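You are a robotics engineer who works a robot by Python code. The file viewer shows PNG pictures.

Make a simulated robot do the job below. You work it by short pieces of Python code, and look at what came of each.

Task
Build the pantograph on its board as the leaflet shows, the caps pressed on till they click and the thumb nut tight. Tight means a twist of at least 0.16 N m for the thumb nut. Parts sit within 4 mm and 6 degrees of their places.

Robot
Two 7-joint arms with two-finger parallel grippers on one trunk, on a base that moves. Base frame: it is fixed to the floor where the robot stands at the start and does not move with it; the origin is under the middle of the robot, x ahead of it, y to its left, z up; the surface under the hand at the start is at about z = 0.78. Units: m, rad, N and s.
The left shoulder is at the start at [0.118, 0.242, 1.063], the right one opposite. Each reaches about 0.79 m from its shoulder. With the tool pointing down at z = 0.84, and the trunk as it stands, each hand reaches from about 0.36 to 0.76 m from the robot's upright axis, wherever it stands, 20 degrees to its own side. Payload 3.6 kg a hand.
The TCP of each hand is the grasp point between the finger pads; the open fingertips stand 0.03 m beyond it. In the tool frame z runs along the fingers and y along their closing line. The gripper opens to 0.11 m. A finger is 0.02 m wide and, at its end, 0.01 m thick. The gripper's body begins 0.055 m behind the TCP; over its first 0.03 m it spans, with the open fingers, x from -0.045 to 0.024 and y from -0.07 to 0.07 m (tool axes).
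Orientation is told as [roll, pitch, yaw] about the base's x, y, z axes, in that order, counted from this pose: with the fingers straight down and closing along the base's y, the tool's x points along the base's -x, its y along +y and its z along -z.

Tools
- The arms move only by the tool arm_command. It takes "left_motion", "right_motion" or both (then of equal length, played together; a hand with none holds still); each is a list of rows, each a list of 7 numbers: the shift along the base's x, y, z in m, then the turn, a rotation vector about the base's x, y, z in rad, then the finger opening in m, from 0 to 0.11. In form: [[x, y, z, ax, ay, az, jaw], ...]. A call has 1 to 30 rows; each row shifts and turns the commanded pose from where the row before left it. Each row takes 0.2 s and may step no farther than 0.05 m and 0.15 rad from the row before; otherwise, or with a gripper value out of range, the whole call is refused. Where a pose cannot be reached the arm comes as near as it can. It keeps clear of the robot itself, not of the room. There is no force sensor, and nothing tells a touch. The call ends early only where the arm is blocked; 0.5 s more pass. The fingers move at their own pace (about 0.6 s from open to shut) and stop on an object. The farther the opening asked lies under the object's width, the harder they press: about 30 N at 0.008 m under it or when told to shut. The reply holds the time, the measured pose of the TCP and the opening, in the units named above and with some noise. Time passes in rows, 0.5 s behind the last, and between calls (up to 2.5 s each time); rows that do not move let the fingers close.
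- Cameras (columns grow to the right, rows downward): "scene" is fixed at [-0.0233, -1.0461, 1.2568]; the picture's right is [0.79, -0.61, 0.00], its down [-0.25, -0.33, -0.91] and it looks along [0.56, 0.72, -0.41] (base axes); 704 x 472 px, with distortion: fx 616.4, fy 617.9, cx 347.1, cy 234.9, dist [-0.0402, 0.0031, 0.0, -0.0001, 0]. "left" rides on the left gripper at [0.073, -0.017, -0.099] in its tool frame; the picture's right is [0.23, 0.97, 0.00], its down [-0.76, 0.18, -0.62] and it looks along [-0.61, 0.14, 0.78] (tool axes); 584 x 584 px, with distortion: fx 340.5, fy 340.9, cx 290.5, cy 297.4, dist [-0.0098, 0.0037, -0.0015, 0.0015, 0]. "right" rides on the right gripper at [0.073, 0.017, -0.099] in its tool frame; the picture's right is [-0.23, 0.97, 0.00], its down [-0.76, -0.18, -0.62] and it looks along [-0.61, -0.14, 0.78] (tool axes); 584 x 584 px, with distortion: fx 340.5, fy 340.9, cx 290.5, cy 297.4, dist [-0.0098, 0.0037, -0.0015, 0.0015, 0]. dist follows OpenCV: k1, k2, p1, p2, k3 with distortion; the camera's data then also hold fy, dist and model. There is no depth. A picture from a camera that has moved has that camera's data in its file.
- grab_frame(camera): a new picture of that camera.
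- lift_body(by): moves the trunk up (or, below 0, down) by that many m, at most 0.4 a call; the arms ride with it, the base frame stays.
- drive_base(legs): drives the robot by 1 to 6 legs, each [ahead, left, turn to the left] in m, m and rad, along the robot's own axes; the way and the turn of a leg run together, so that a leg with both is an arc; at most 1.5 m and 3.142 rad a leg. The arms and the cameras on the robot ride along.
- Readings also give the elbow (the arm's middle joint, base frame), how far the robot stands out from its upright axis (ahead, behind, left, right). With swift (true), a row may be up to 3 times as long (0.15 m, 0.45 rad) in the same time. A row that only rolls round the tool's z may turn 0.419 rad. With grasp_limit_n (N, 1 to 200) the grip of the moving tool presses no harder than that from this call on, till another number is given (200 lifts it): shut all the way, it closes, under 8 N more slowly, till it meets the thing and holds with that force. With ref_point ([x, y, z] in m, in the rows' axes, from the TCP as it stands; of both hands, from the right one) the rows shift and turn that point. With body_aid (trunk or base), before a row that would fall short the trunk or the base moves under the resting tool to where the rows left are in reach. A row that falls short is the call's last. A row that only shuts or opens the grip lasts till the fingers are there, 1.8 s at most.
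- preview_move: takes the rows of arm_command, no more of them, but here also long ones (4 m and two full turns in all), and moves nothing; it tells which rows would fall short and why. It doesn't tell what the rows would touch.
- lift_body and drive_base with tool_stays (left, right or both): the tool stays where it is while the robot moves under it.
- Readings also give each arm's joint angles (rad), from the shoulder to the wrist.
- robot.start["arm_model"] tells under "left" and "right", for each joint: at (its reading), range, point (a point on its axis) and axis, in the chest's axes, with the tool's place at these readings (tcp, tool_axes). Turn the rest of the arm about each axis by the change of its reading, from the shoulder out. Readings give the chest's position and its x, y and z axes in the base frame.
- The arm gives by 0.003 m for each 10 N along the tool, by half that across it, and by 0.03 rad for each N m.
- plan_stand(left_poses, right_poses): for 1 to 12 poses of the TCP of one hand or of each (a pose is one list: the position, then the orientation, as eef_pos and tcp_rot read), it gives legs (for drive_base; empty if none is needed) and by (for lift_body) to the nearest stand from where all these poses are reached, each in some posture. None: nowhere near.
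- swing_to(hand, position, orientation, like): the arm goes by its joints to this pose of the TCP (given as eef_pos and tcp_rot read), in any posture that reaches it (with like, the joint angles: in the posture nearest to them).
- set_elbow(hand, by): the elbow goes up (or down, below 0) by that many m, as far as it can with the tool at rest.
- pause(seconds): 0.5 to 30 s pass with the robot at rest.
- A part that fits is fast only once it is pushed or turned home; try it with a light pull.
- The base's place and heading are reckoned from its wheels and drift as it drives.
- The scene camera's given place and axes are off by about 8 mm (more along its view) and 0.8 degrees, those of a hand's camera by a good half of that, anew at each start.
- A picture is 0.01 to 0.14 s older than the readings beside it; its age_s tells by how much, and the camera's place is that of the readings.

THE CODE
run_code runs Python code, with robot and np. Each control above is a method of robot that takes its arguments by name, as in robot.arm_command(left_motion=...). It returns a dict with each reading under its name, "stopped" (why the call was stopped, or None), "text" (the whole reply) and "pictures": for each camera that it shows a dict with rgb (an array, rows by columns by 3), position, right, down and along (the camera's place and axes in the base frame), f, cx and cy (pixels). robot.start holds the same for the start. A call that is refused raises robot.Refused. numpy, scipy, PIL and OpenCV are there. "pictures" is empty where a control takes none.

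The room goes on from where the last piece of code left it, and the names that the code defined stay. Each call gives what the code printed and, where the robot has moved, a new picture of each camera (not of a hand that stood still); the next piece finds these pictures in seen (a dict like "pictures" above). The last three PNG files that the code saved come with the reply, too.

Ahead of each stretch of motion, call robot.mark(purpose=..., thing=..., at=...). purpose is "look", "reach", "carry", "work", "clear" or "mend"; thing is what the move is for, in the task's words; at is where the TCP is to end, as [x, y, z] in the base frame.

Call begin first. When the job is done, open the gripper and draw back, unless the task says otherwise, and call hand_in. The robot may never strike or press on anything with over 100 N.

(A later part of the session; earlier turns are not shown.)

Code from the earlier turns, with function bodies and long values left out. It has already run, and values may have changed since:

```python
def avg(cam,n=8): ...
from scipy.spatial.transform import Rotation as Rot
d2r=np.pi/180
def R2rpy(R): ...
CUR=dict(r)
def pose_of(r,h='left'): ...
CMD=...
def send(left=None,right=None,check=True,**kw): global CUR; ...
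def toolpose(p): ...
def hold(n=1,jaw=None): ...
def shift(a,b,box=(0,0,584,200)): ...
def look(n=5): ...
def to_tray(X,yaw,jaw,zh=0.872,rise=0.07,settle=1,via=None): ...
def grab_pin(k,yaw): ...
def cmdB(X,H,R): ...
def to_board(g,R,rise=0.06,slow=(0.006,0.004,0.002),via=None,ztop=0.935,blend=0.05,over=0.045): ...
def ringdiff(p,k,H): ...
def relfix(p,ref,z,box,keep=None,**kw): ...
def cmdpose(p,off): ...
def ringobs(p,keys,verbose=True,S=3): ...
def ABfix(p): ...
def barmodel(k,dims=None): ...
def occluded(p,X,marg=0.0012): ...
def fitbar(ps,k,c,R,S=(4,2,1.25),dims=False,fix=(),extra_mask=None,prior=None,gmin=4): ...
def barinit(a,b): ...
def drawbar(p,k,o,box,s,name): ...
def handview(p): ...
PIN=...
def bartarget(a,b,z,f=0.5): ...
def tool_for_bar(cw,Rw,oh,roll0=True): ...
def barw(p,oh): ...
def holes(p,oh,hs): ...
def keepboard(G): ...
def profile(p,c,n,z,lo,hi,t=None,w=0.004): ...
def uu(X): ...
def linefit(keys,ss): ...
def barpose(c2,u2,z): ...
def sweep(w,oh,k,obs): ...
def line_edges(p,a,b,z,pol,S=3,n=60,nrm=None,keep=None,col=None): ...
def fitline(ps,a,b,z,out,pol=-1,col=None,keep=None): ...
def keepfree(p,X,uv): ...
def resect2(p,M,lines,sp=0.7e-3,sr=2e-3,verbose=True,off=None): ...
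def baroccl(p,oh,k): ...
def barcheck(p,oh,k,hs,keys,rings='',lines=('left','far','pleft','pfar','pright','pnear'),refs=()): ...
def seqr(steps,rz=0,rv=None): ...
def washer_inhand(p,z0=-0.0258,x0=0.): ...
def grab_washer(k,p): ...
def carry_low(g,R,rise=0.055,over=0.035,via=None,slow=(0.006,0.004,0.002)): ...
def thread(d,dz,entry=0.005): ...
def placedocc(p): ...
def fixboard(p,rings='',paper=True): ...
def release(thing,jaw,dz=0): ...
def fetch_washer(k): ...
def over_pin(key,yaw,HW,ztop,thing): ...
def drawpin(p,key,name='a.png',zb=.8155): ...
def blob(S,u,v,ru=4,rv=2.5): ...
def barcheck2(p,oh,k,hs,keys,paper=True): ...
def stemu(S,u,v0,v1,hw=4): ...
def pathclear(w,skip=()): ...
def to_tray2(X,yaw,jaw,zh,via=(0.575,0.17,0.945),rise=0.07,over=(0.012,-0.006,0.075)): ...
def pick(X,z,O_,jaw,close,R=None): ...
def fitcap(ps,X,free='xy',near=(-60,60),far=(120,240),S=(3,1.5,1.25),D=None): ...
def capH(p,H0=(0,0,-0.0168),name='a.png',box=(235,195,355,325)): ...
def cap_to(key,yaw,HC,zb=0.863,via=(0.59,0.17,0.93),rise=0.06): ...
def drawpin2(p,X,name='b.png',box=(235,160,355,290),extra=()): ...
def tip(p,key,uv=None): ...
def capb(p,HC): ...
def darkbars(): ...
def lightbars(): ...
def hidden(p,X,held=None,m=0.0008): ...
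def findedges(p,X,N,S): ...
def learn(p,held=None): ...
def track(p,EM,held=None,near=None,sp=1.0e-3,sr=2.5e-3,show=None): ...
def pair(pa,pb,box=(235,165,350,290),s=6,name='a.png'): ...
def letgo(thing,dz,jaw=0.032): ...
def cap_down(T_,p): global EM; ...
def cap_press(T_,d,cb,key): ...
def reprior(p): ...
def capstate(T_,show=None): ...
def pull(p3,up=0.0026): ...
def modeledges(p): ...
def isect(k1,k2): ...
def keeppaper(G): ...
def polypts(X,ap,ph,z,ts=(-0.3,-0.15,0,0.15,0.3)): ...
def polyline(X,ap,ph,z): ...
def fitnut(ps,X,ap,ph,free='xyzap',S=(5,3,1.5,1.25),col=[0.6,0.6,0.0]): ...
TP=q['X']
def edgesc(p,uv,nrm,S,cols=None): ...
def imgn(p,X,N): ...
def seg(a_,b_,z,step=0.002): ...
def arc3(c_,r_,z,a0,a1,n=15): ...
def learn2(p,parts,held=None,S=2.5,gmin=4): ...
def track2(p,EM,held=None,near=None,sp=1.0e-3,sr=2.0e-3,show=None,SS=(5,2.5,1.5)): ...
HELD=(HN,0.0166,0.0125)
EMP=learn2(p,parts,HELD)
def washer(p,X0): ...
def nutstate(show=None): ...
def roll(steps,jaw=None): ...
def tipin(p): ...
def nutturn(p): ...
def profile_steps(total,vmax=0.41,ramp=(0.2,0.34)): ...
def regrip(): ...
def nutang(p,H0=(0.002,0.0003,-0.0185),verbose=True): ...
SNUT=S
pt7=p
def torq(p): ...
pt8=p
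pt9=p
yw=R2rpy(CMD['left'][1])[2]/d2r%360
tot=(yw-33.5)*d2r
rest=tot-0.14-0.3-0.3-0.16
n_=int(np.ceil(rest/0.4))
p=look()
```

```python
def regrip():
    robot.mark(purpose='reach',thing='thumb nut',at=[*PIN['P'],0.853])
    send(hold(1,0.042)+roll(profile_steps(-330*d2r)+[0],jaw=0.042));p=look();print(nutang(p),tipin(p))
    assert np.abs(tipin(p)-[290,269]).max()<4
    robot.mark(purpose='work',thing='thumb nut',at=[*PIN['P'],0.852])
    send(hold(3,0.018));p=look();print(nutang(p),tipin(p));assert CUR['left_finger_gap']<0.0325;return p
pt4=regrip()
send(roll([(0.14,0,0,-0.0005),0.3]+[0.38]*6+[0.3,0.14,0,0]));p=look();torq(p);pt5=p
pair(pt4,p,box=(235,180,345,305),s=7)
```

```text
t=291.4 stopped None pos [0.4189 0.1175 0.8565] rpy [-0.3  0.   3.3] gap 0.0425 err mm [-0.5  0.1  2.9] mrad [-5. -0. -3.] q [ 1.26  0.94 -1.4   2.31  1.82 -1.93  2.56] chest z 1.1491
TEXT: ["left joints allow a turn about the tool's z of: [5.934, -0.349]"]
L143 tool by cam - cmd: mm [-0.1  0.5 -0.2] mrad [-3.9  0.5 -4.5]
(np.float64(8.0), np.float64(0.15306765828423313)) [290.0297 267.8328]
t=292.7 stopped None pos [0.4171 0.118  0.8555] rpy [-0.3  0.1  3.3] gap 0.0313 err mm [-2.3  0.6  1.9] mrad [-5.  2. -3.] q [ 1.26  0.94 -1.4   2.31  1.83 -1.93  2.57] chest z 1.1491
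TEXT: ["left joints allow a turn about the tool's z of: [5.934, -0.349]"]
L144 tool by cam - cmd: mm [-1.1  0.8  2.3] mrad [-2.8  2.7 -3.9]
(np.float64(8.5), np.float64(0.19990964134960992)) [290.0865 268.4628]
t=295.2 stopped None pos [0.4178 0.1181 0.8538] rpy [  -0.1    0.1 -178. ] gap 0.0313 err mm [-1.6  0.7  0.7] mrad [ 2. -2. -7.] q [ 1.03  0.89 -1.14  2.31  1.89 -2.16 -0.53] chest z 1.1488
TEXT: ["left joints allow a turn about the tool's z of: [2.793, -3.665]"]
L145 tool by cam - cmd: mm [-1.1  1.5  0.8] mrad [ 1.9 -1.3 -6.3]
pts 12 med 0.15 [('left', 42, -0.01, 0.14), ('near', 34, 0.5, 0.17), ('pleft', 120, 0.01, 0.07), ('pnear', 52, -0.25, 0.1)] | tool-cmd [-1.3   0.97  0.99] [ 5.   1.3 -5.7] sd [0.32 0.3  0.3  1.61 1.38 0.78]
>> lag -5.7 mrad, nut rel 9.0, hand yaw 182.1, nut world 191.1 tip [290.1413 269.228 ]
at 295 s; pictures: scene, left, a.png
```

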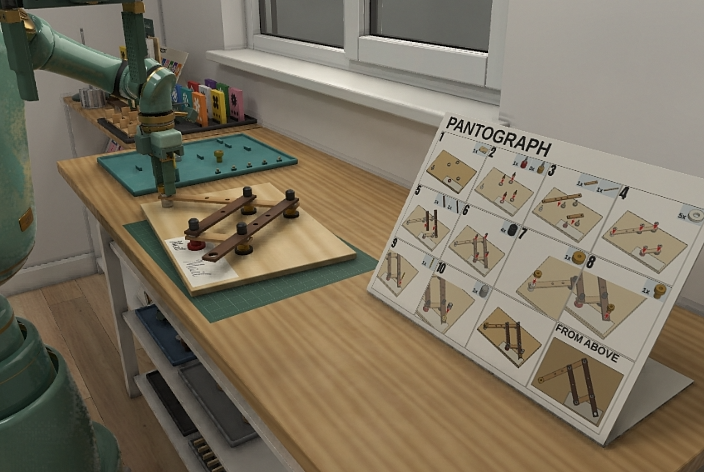

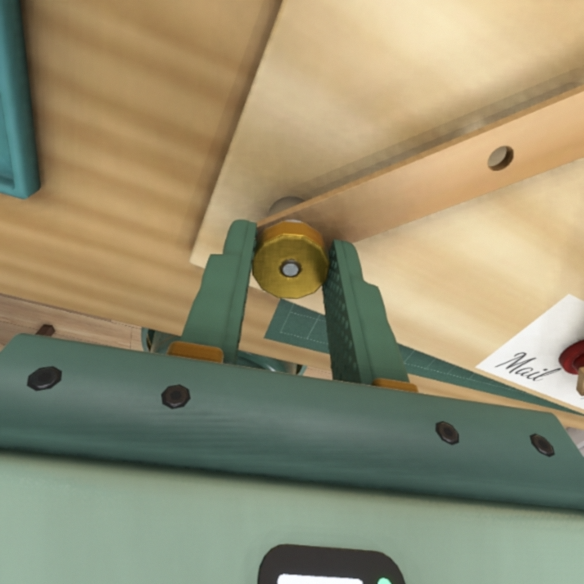

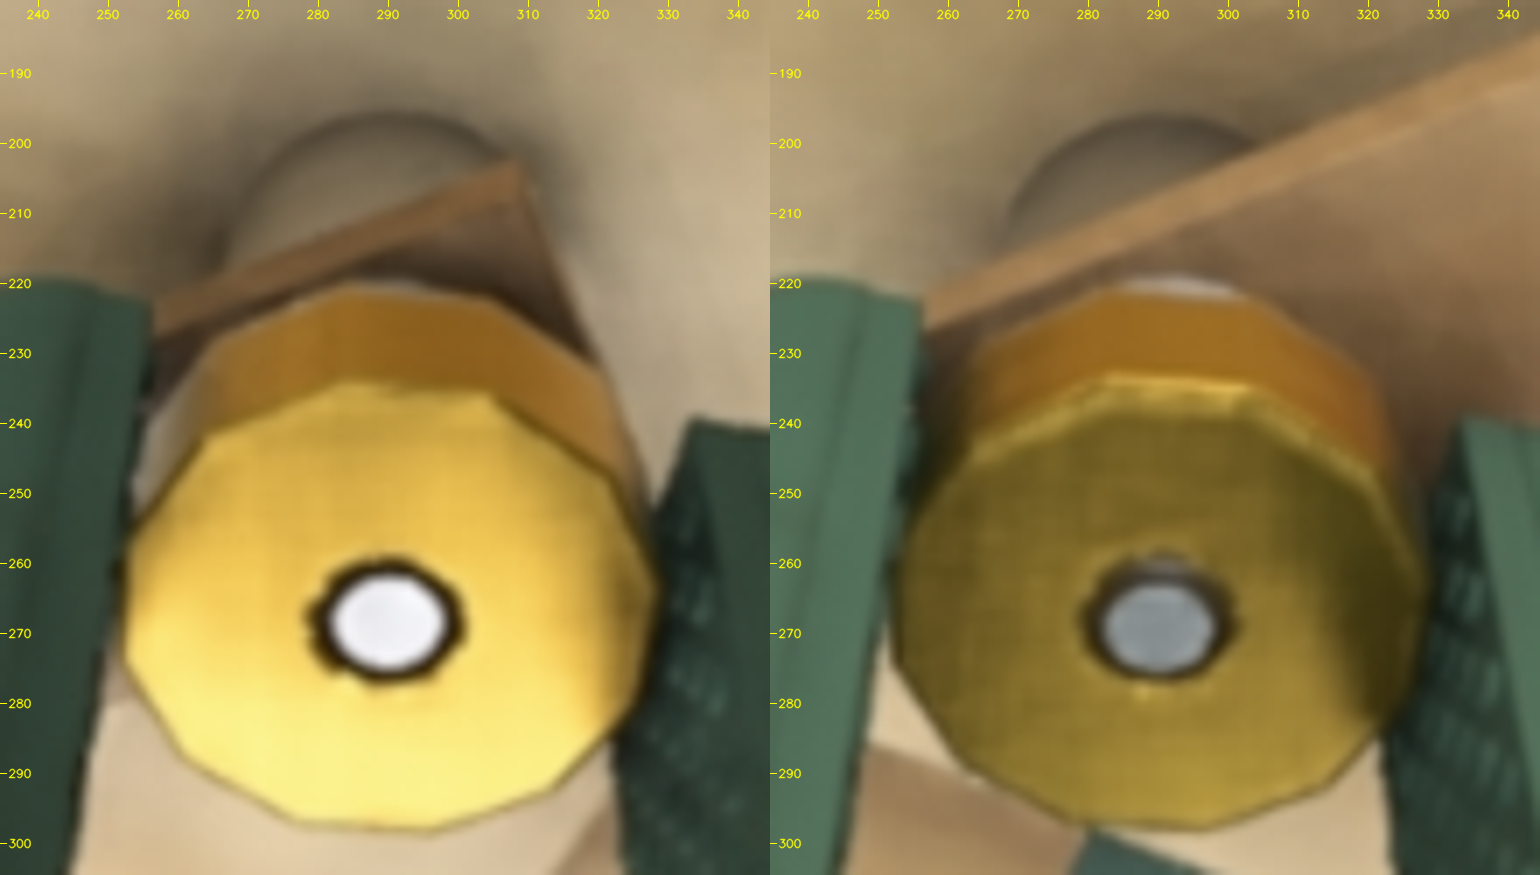

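```python
def finish_stroke(dz=-0.0005):
    yw=R2rpy(CMD['left'][1])[2]/d2r%360;tot=(yw-33.5)*d2r
    rest=tot-0.14-0.3-0.3-0.14;n_=int(np.ceil(rest/0.36))
    send(roll([(0.14,0,0,dz),0.3]+[rest/n_]*n_+[0.3,0.14,0,0],jaw=0.018));p=look();print(nutang(p),tipin(p))
    track2(p,EMP,HELD,TP,SS=(7,3,1.5));print('TCP z',toolpose(p)[0][2]);return p
p=finish_stroke();pt6=p
pair(pt4,p,box=(235,180,345,305),s=7)
```

```text
t=297.5 stopped None pos [0.4176 0.1182 0.8548] rpy [-0.1 -0.1 32.9] gap 0.0303 err mm [-1.8  0.8  2.2] mrad [  0.  -2. -10.] q [ 0.78  0.78 -0.84  2.32  2.01 -2.5  -3.01] chest z 1.1471
TEXT: ["left joints allow a turn about the tool's z of: [0.175, -6.109]"]
L146 tool by cam - cmd: mm [-0.8  0.5  1. ] mrad [-0.3 -1.7 -8.7]
(np.float64(-12.5), np.float64(0.1404502172943012)) [290.0685 269.1451]
track n 123 rms 0.23 tool-cmd [-0.23  1.88  0.35] [ 1.3 -1.4 -9.4]
TCP z 0.8529184301310091
at 298 s; pictures: scene, left, a.png
```

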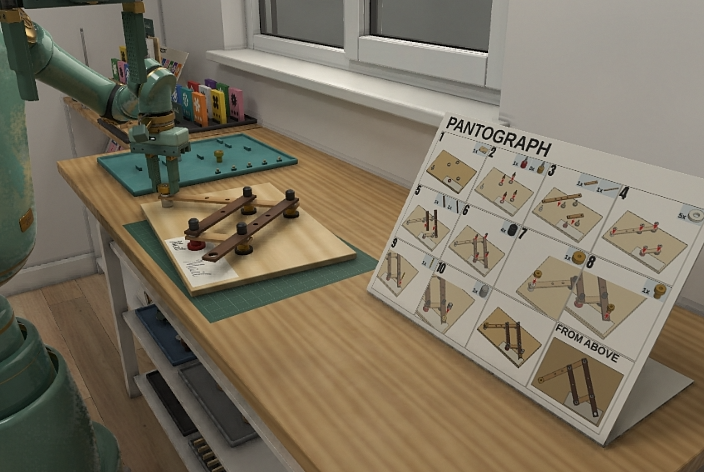

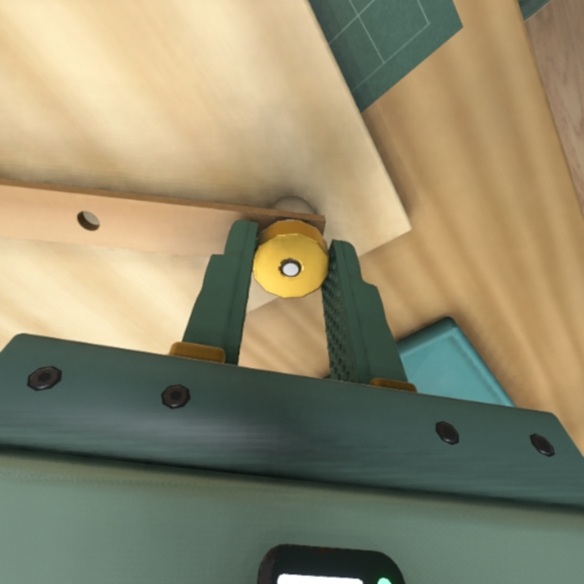

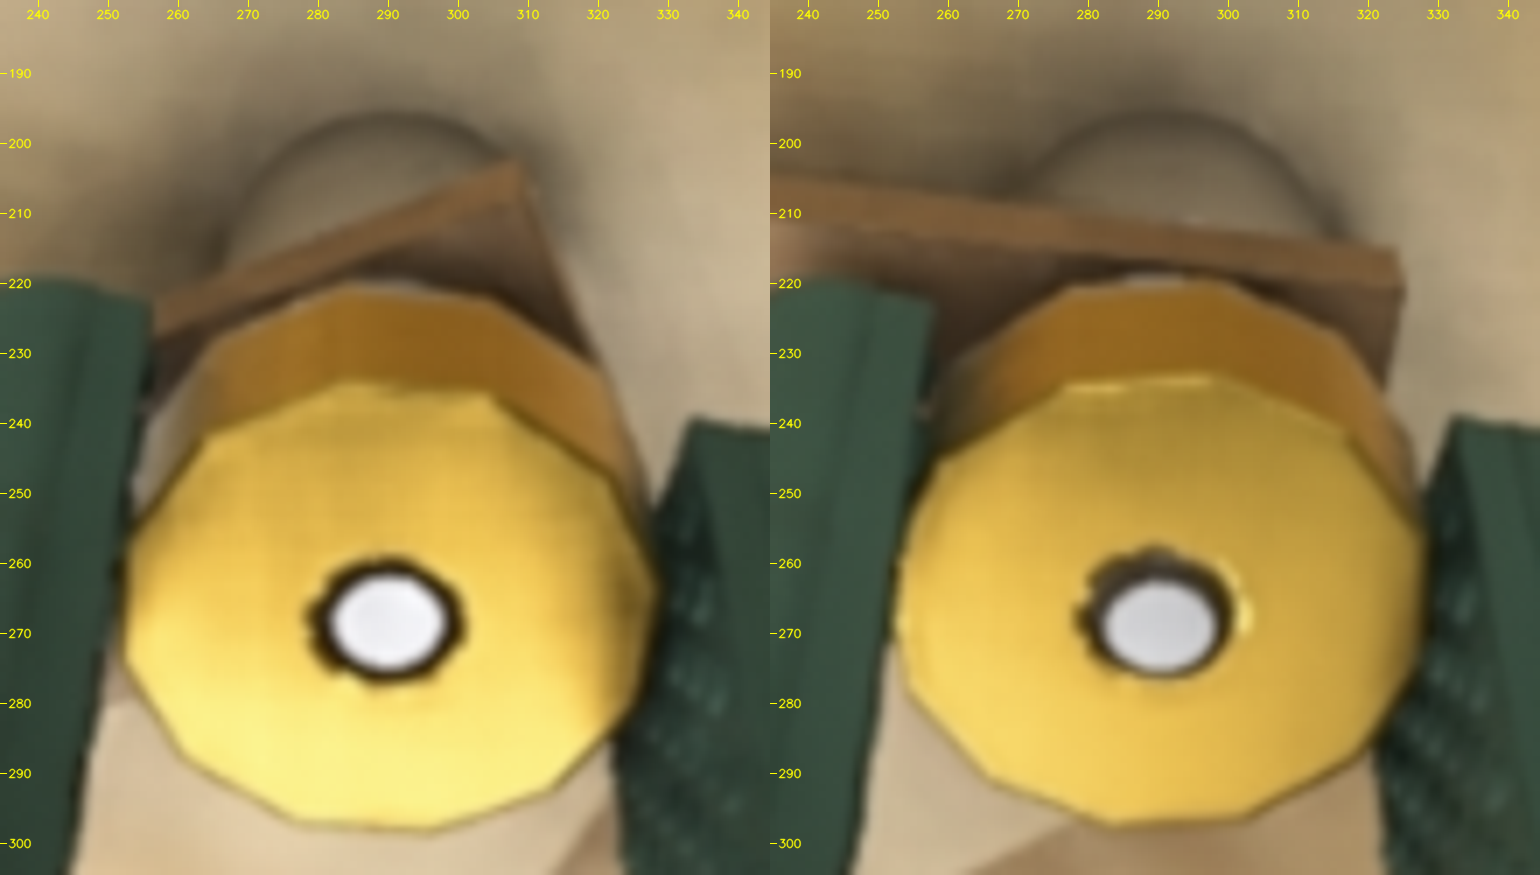

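```python
robot.mark(purpose='reach',thing='thumb nut',at=[*PIN['P'],0.853])
send(hold(1,0.042)+roll(profile_steps(-180*d2r)+[0],jaw=0.042));p=look();print(nutang(p),tipin(p))
assert np.abs(tipin(p)-[290,269]).max()<4
robot.mark(purpose='work',thing='thumb nut',at=[*PIN['P'],0.852])
send(hold(3,0.018));p=look();torq(p);pt4=p
send(roll([0.15,0.25,0.25,0.135,0,0]));p=look();torq(p);pt5=p
pair(pt4,p,box=(235,180,345,305),s=7)
```

```text
t=300.4 stopped None pos [0.4172 0.1183 0.8553] rpy [   0.    -0.3 -146.4] gap 0.0421 err mm [-2.2  0.9  2.7] mrad [-3.  5.  1.] q [ 1.08  0.91 -1.2   2.32  1.87 -2.1  -0.01] chest z 1.1476
TEXT: ["left joints allow a turn about the tool's z of: [3.316, -2.967]"]
L147 tool by cam - cmd: mm [-1.   1.9  1. ] mrad [-3.   1.9  0.5]
(np.float64(-13.0), np.float64(0.25092240494436435)) [290.3441 269.225 ]
t=301.8 stopped None pos [0.4176 0.1182 0.8546] rpy [   0.    -0.3 -146.8] gap 0.03 err mm [-1.8  0.8  2. ] mrad [-3.  4. -6.] q [ 1.08  0.91 -1.2   2.32  1.87 -2.1  -0.02] chest z 1.1476
TEXT: ["left joints allow a turn about the tool's z of: [3.316, -2.967]"]
L148 tool by cam - cmd: mm [-0.7  1.2  0.4] mrad [-3.3  2.1 -6.7]
pts 0 med 0.00 [('left', 56, -0.1, 0.6), ('near', 4, -0.03, 0.05), ('pleft', 17, -0.02, 0.08), ('pfar', 4, -0.04, 0.03)] | tool-cmd [-1.86  1.49 -0.32] [-6.9  4.3 -3.4] sd [0.5  0.22 0.35 1.32 2.45 0.85]
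>> lag -3.4 mrad, nut rel -12.5, hand yaw 213.3, nut world 200.8 tip [290.2484 270.3833]
t=303.1 stopped None pos [0.4177 0.1179 0.8546] rpy [ -0.1  -0.1 168.2] gap 0.0292 err mm [-1.7  0.5  2. ] mrad [ 1.  2. -5.] q [ 1.02  0.89 -1.13  2.31  1.89 -2.17 -0.77] chest z 1.1472
TEXT: ["left joints allow a turn about the tool's z of: [2.443, -3.84]"]
L149 tool by cam - cmd: mm [-0.3  1.6  0.8] mrad [-0.3  1.8 -4.4]
pts 2 med 0.11 [('left', 40, -0.02, 0.17), ('near', 39, 0.36, 0.31), ('pleft', 68, -0.0, 0.05), ('pnear', 21, -0.34, 0.12)] | tool-cmd [-1.31  1.02  0.85] [ 5.5  3.5 -4.6] sd [0.34 0.37 0.33 1.76 1.71 0.89]
>> lag -4.6 mrad, nut rel -8.5, hand yaw 168.3, nut world 159.8 tip [289.8455 269.6491]
at 303 s; pictures: scene, left, a.png
```

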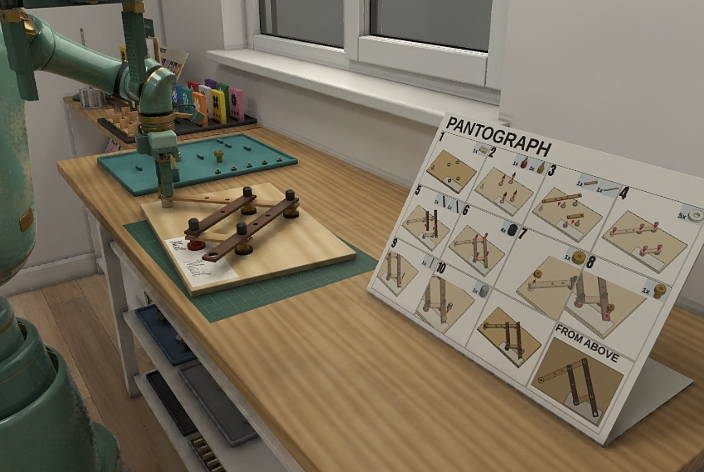

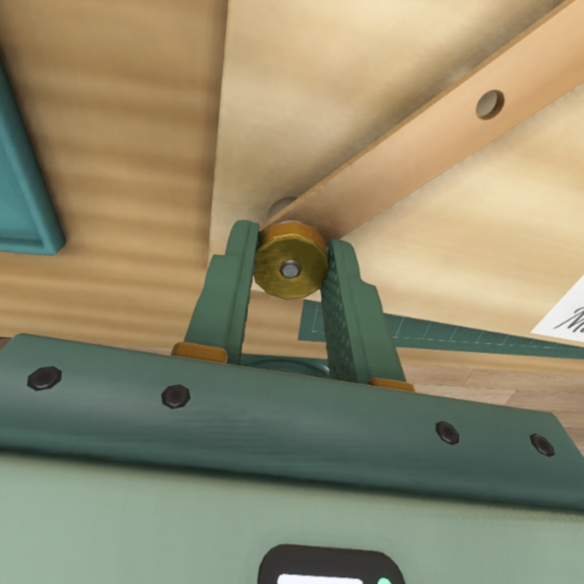

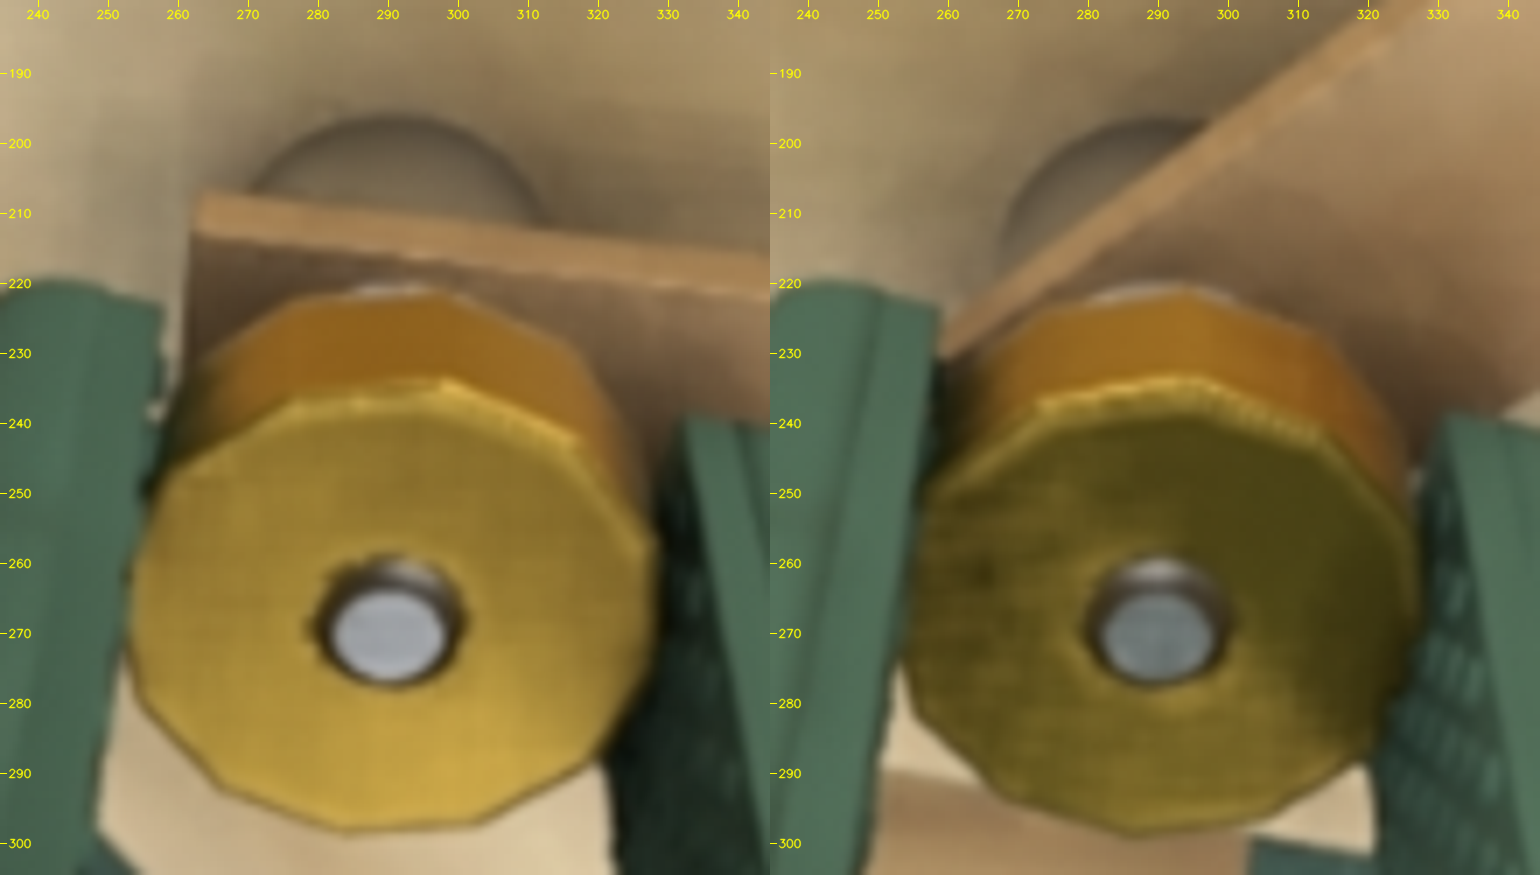

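```python
def rd_lag():
    return Rot.from_matrix(pose_of(CUR)[1]@CMD['left'][1].T).as_rotvec()[2]*1e3
def stepturn(deg):
    s=deg*d2r;send(roll([s*0.3,s*0.42,s*0.28,0,0]));p=look();an,q=nutang(p);t,Rt=toolpose(p);lag=Rot.from_matrix(Rt@p['cmd'][1].T).as_rotvec()[2]*1e3
    print('>>> lag cam %.1f read %.1f rel %.1f gap %.4f'%(lag,rd_lag(),an,CUR['left_finger_gap']),tipin(p));return p,0.5*(lag+rd_lag()),an
for i in range(3):
    p,lag,an=stepturn(35)
    if lag>-1 or abs(an+8.5)>3 or CUR['left_finger_gap']>0.0297: break
pair(pt5,p,box=(235,180,345,305),s=7)
```

```text
t=304.2 stopped None pos [0.4176 0.1177 0.8545] rpy [ -0.1  -0.1 133. ] gap 0.0292 err mm [-1.8  0.3  1.9] mrad [ 3. -0. -8.] q [ 0.95  0.87 -1.05  2.31  1.91 -2.24 -1.37] chest z 1.1478
TEXT: ["left joints allow a turn about the tool's z of: [1.92, -4.363]"]
L150 tool by cam - cmd: mm [-0.2  1.7  0.2] mrad [  1.1   1.6 -10.4]
>>> lag cam -10.4 read -8.4 rel -8.0 gap 0.0292 [289.3111 268.3734]
t=305.3 stopped None pos [0.4173 0.1179 0.8544] rpy [ 0.  -0.1 98.6] gap 0.0292 err mm [-2.1  0.5  1.8] mrad [2. 0. 1.] q [ 0.91  0.85 -1.    2.31  1.93 -2.29 -1.95] chest z 1.1478
TEXT: ["left joints allow a turn about the tool's z of: [1.222, -5.061]"]
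L151 tool by cam - cmd: mm [0.2 1.3 0.4] mrad [ 1.4 -1.7  0.2]
>>> lag cam 0.2 read 1.5 rel -6.5 gap 0.0292 [289.9995 270.2604]
at 305 s; pictures: scene, left, a.png
```

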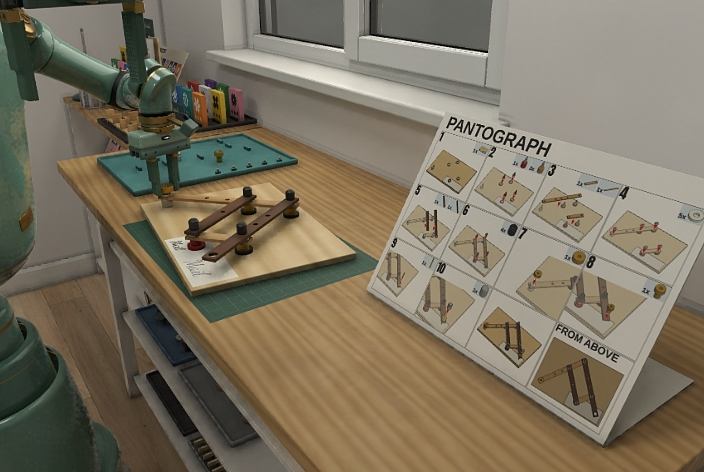

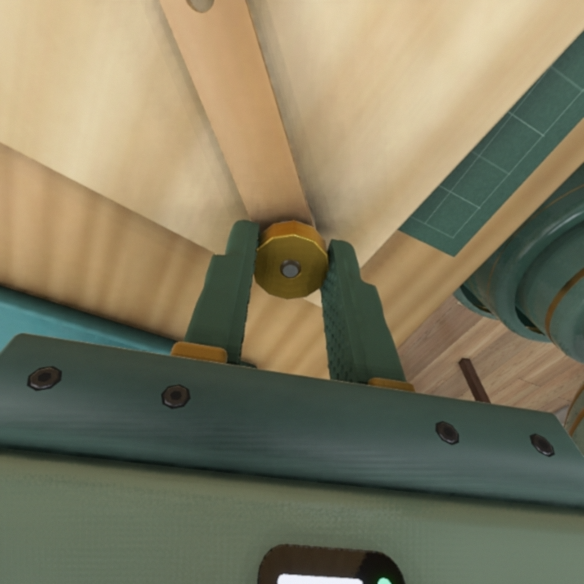

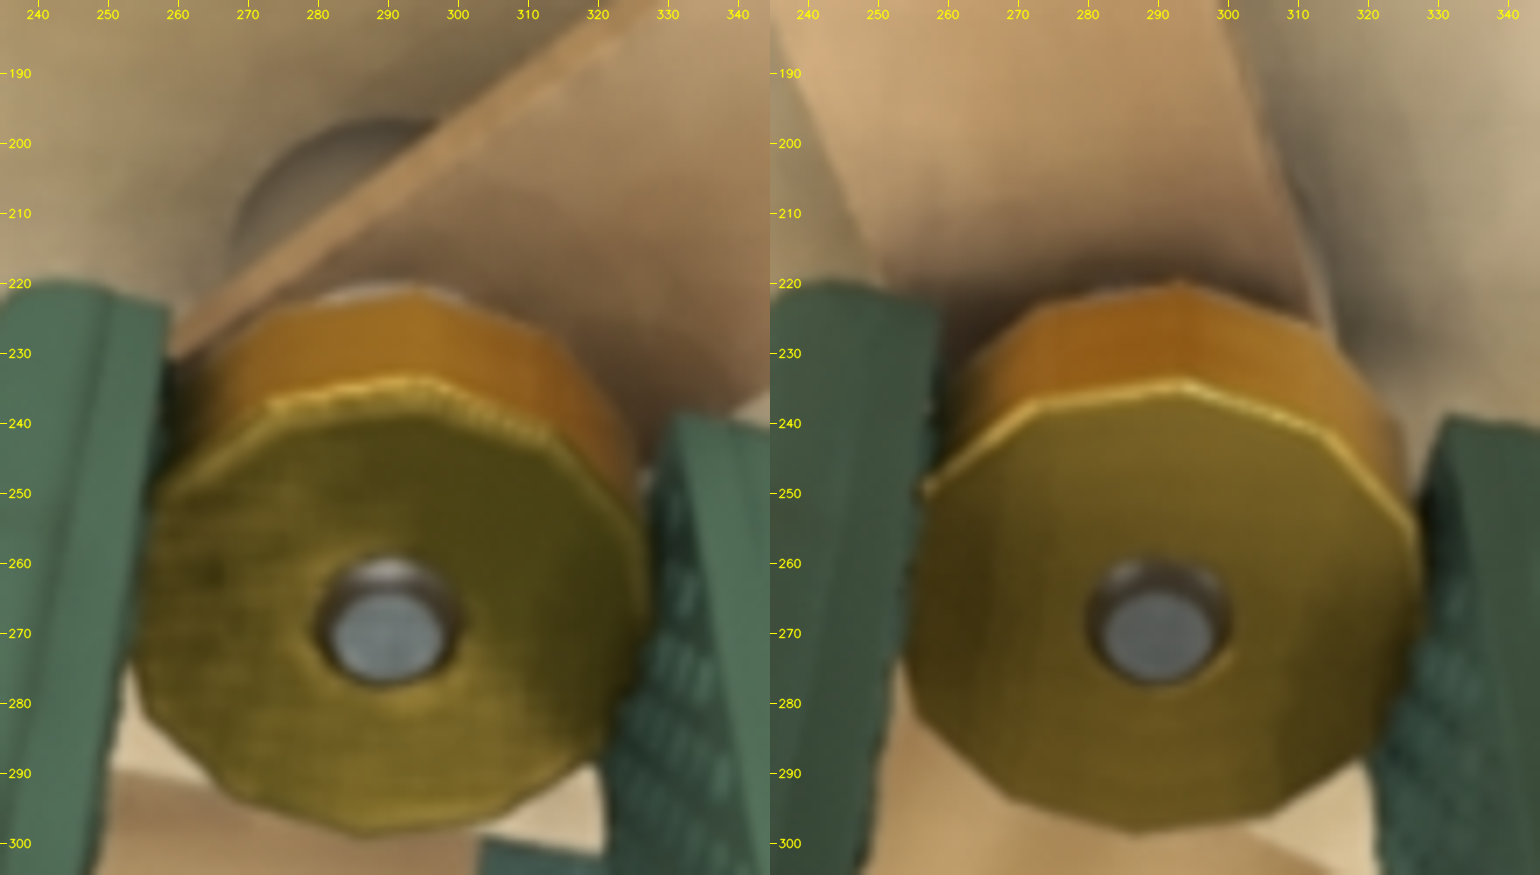

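```python
pt10=p
def stepturn(deg):
    s=deg*d2r;send(roll([s*0.5,s*0.5,0,0]));p=look();an,q=nutang(p);t,Rt=toolpose(p);lag=Rot.from_matrix(Rt@p['cmd'][1].T).as_rotvec()[2]*1e3
    print('>>> lag cam %.1f read %.1f rel %.1f gap %.4f'%(lag,rd_lag(),an,CUR['left_finger_gap']),tipin(p));return p,0.5*(lag+rd_lag()),an
p,lag,an=stepturn(8)
pair(pt10,p,box=(235,180,345,305),s=7)
S,_=avg('scene',12);print('board front',shift(SNUT,S,(178,278,215,302)),'right',shift(SNUT,S,(335,245,372,268)),'left',shift(SNUT,S,(135,198,152,222)))
```

```text
t=306.2 stopped None pos [0.4174 0.118  0.8544] rpy [ 0.1 -0.2 90.8] gap 0.0295 err mm [-2.   0.6  1.8] mrad [3. 2. 4.] q [ 0.9   0.84 -0.99  2.31  1.93 -2.31 -2.08] chest z 1.1478
TEXT: ["left joints allow a turn about the tool's z of: [1.222, -5.236]"]
L152 tool by cam - cmd: mm [-1.   0.6  1.3] mrad [2.1 0.6 7.4]
>>> lag cam 7.4 read 4.1 rel -4.0 gap 0.0295 [290.3171 269.9782]
board front [-0.2005 -0.0377] right [-0.1539 -0.0634] left [-0.1286 -0.0137]
at 306 s; pictures: scene, left, a.png
```

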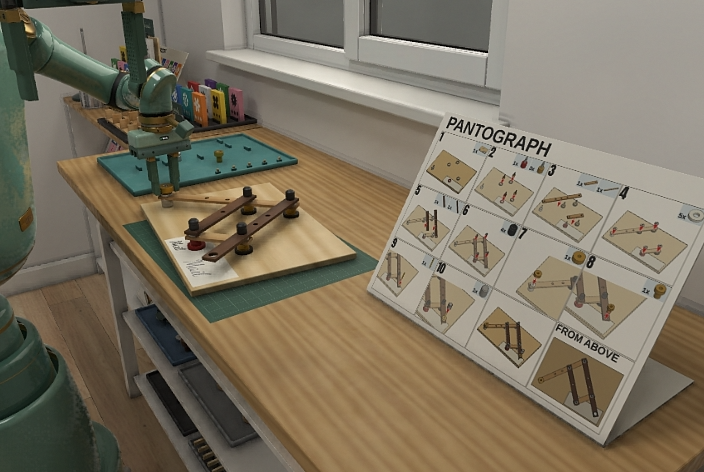

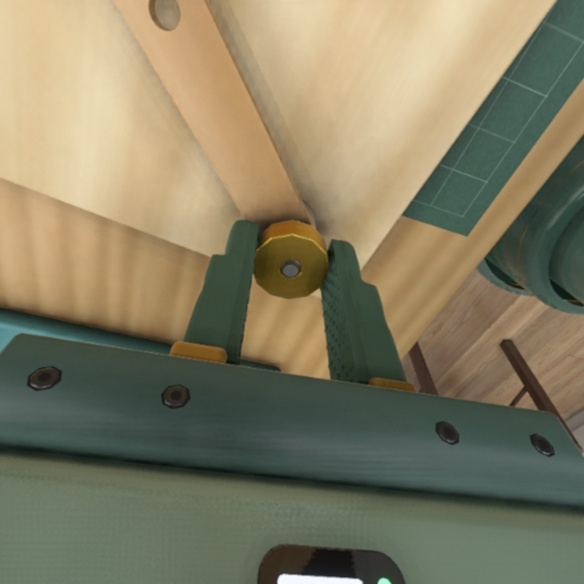

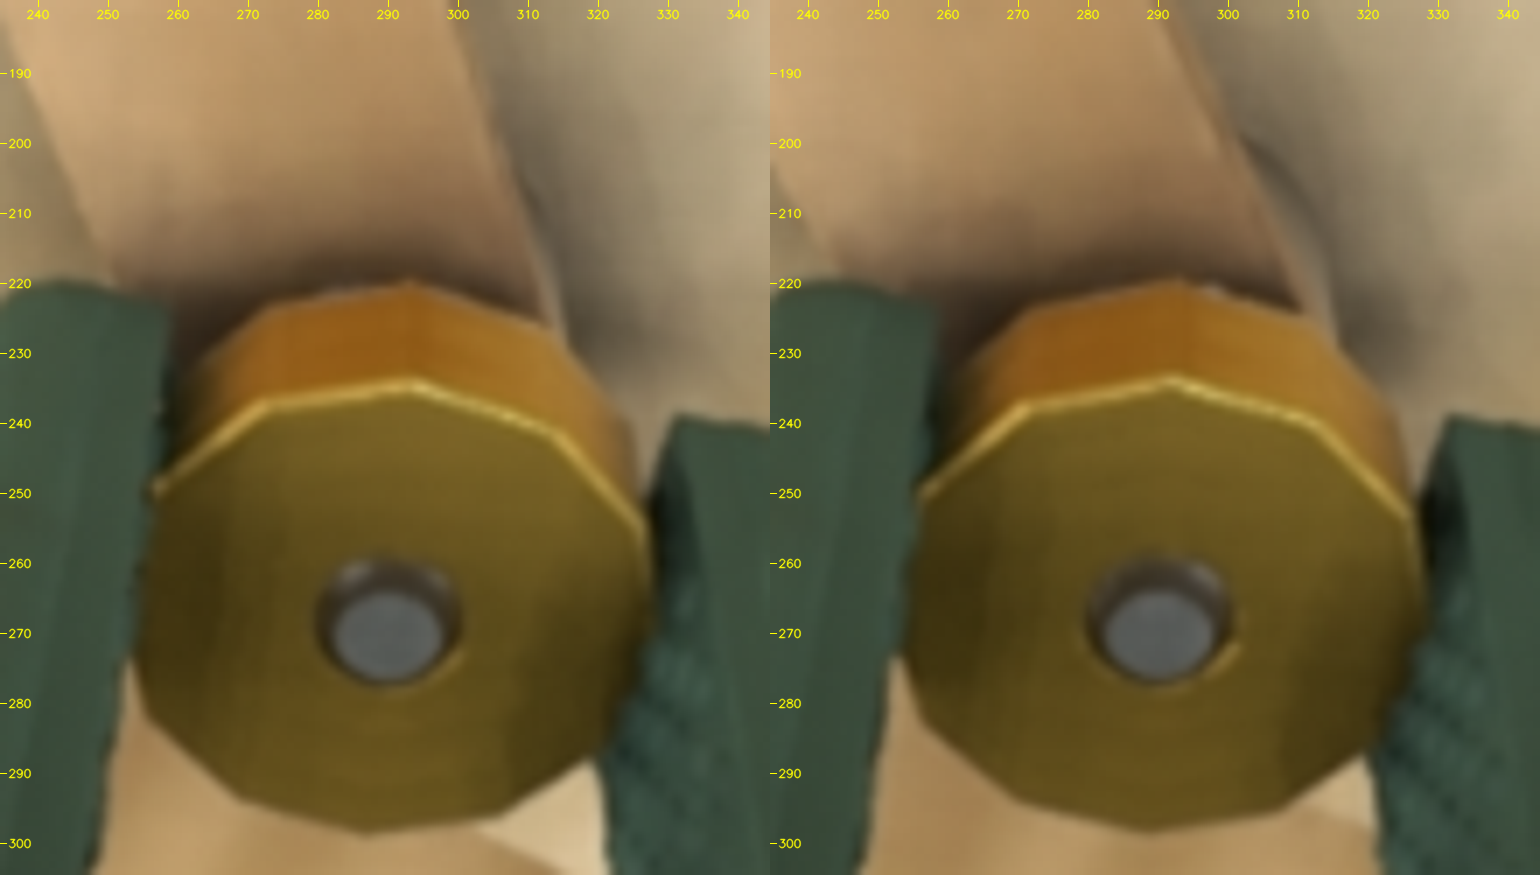

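```python
pt11=p;S11=S
p,lag,an=stepturn(7)
pair(pt11,p,box=(235,180,345,305),s=7)
S,_=avg('scene',12);print('board front',shift(S11,S,(178,278,215,302)),'right',shift(S11,S,(335,245,372,268)),'left',shift(S11,S,(135,198,152,222)))
```

```text
t=307.1 stopped None pos [0.4174 0.1179 0.8546] rpy [ 0.1 -0.2 83.4] gap 0.0306 err mm [-2.   0.5  2. ] mrad [ 3.  2. -3.] q [ 0.87  0.83 -0.96  2.31  1.95 -2.35 -2.19] chest z 1.1479
TEXT: ["left joints allow a turn about the tool's z of: [1.047, -5.236]"]
L153 tool by cam - cmd: mm [-1.4  0.9  0.7] mrad [ 2.1 -0.5 -2.4]
>>> lag cam -2.4 read -2.7 rel 1.0 gap 0.0306 [290.0985 269.7411]
board front [-0.0011 -0.0036] right [-0.0266  0.0145] left [0.0781 0.325 ]
at 307 s; pictures: scene, left, a.png
```

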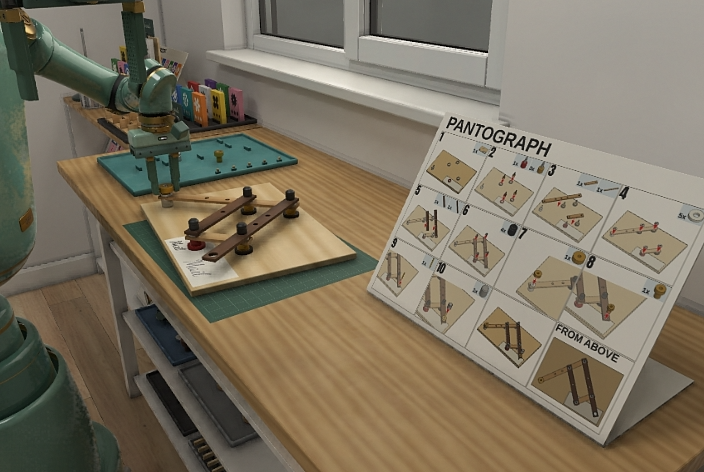

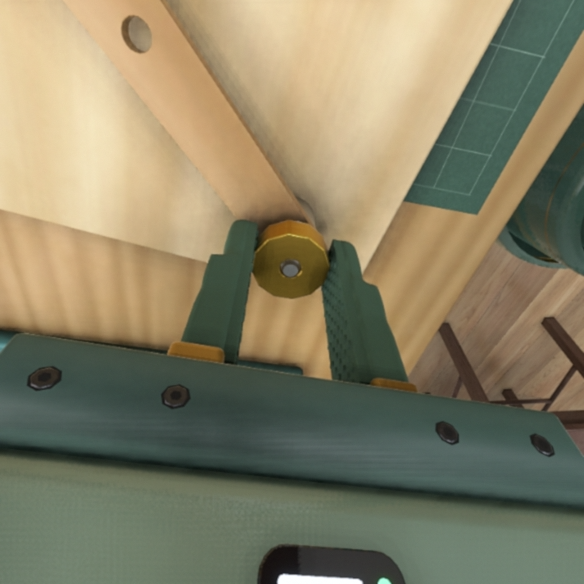

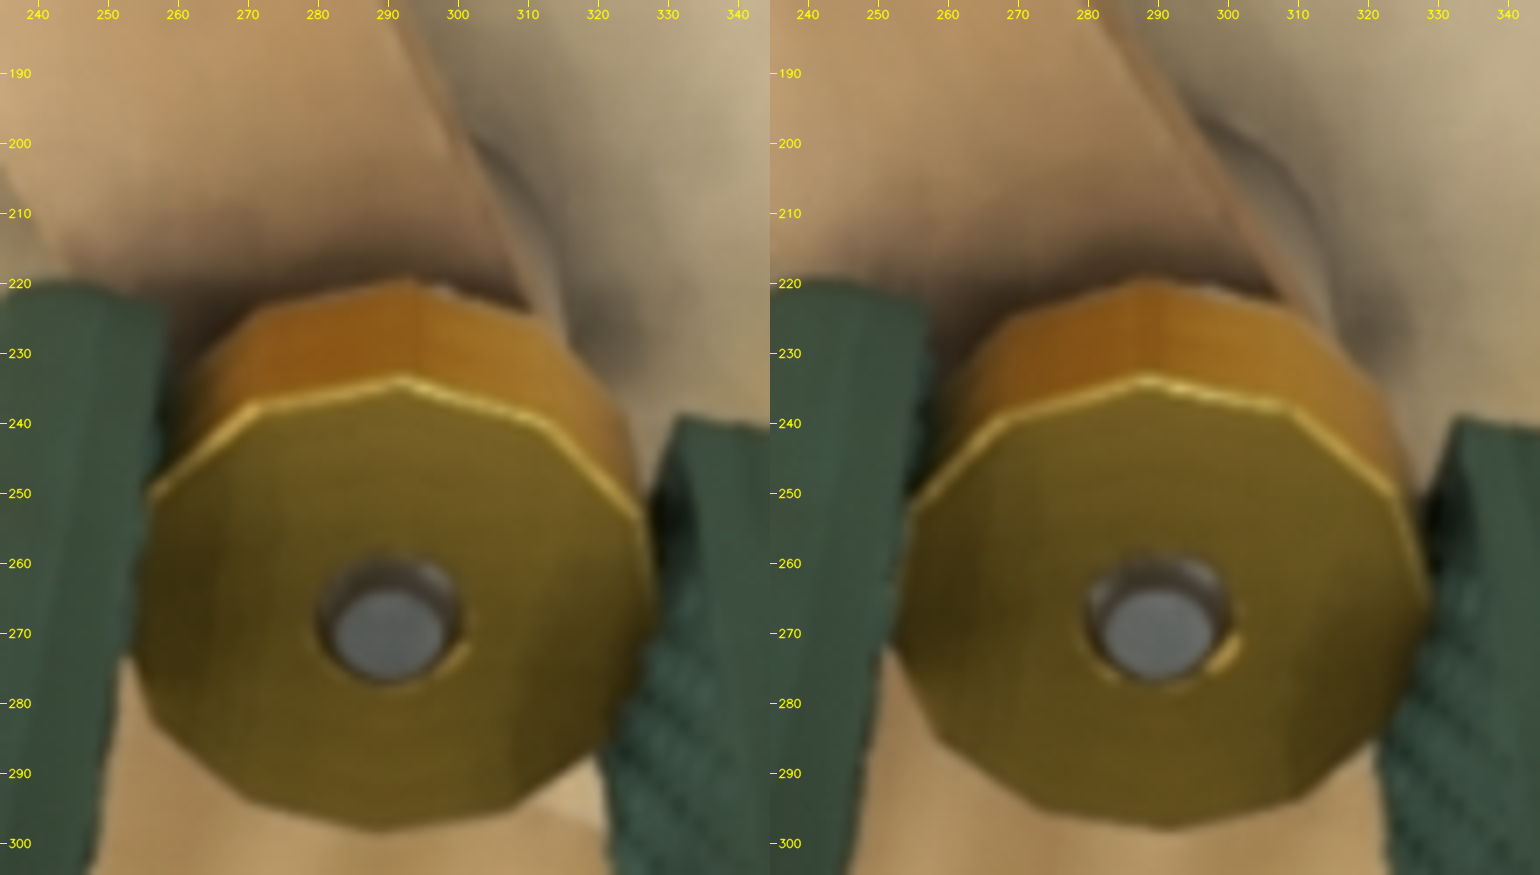

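```python
pt12=p;S12=S
Rb=Rot.from_rotvec([0,0,9*d2r]).as_matrix()@CMD['left'][1];c=CMD['left'][0]
send(hold(1,0.038)+[(c,Rb,0.038)]*2+[(c,Rb,0.018)]*3,grasp_limit_n=20);p=look();pt13=p;print(nutang(p),rd_lag())
p,lag,an=stepturn(7)
pair(pt13,p,box=(235,180,345,305),s=7)
S,_=avg('scene',12);print('board front',shift(S12,S,(178,278,215,302)),'right',shift(S12,S,(335,245,372,268)))
```

```text
t=309.1 stopped None pos [0.4174 0.1181 0.855 ] rpy [ 0.2 -0.2 92.1] gap 0.029 err mm [-2.   0.7  2.4] mrad [ 4.  3. -8.] q [ 0.9   0.84 -0.98  2.31  1.95 -2.32 -2.05] chest z 1.1479
TEXT: ["left joints allow a turn about the tool's z of: [1.222, -5.061]"]
L154 tool by cam - cmd: mm [-1.3  0.7  0.9] mrad [ 5.6  3.7 -7.2]
(np.float64(-7.0), np.float64(0.10716302906432917)) -7.821705184440262
t=310.1 stopped None pos [0.4173 0.1177 0.855 ] rpy [-0.1 -0.2 85.9] gap 0.0294 err mm [-2.1  0.3  2.4] mrad [ 3. -2.  6.] q [ 0.88  0.84 -0.97  2.31  1.95 -2.33 -2.16] chest z 1.1479
TEXT: ["left joints allow a turn about the tool's z of: [1.047, -5.236]"]
L155 tool by cam - cmd: mm [-0.7 -0.   1.5] mrad [1.6 1.5 5.3]
>>> lag cam 5.3 read 6.3 rel -5.5 gap 0.0294 [290.118  269.6536]
board front [0.0217 0.0614] right [0.0571 0.0121]
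at 310 s; pictures: scene, a.png
```

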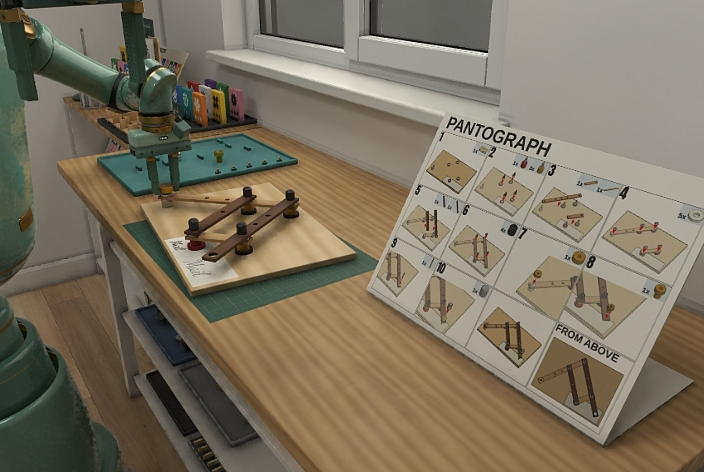

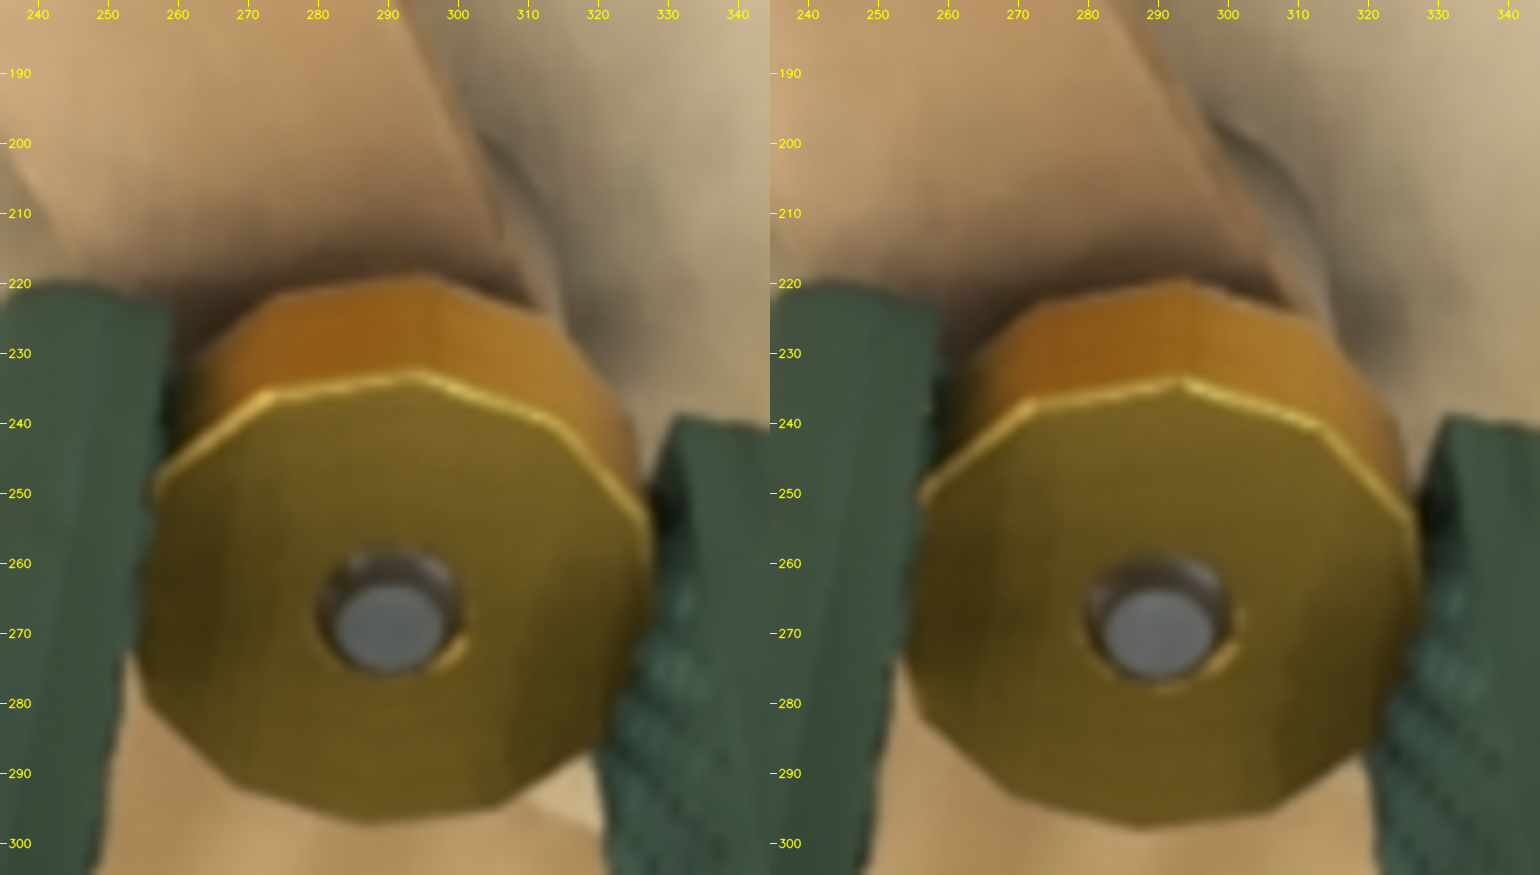

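```python
pt14=p
p,lag,an=stepturn(8)
pair(pt14,p,box=(235,180,345,305),s=7)
S,_=avg('scene',12);print('board front',shift(S12,S,(178,278,215,302)),'right',shift(S12,S,(335,245,372,268)))
```

```text
t=310.9 stopped None pos [0.4173 0.1179 0.8548] rpy [-0.1 -0.1 77.6] gap 0.0304 err mm [-2.1  0.5  2.2] mrad [ 1. -1.  2.] q [ 0.87  0.83 -0.96  2.31  1.95 -2.35 -2.29] chest z 1.1479
TEXT: ["left joints allow a turn about the tool's z of: [0.873, -5.411]"]
L156 tool by cam - cmd: mm [-0.1  0.   0.6] mrad [2.4 0.7 2.5]
>>> lag cam 2.5 read 2.0 rel 2.5 gap 0.0304 [290.0622 269.6515]
board front [0.0165 0.0571] right [0.0332 0.0148]
at 311 s; pictures: scene, left, a.png
```

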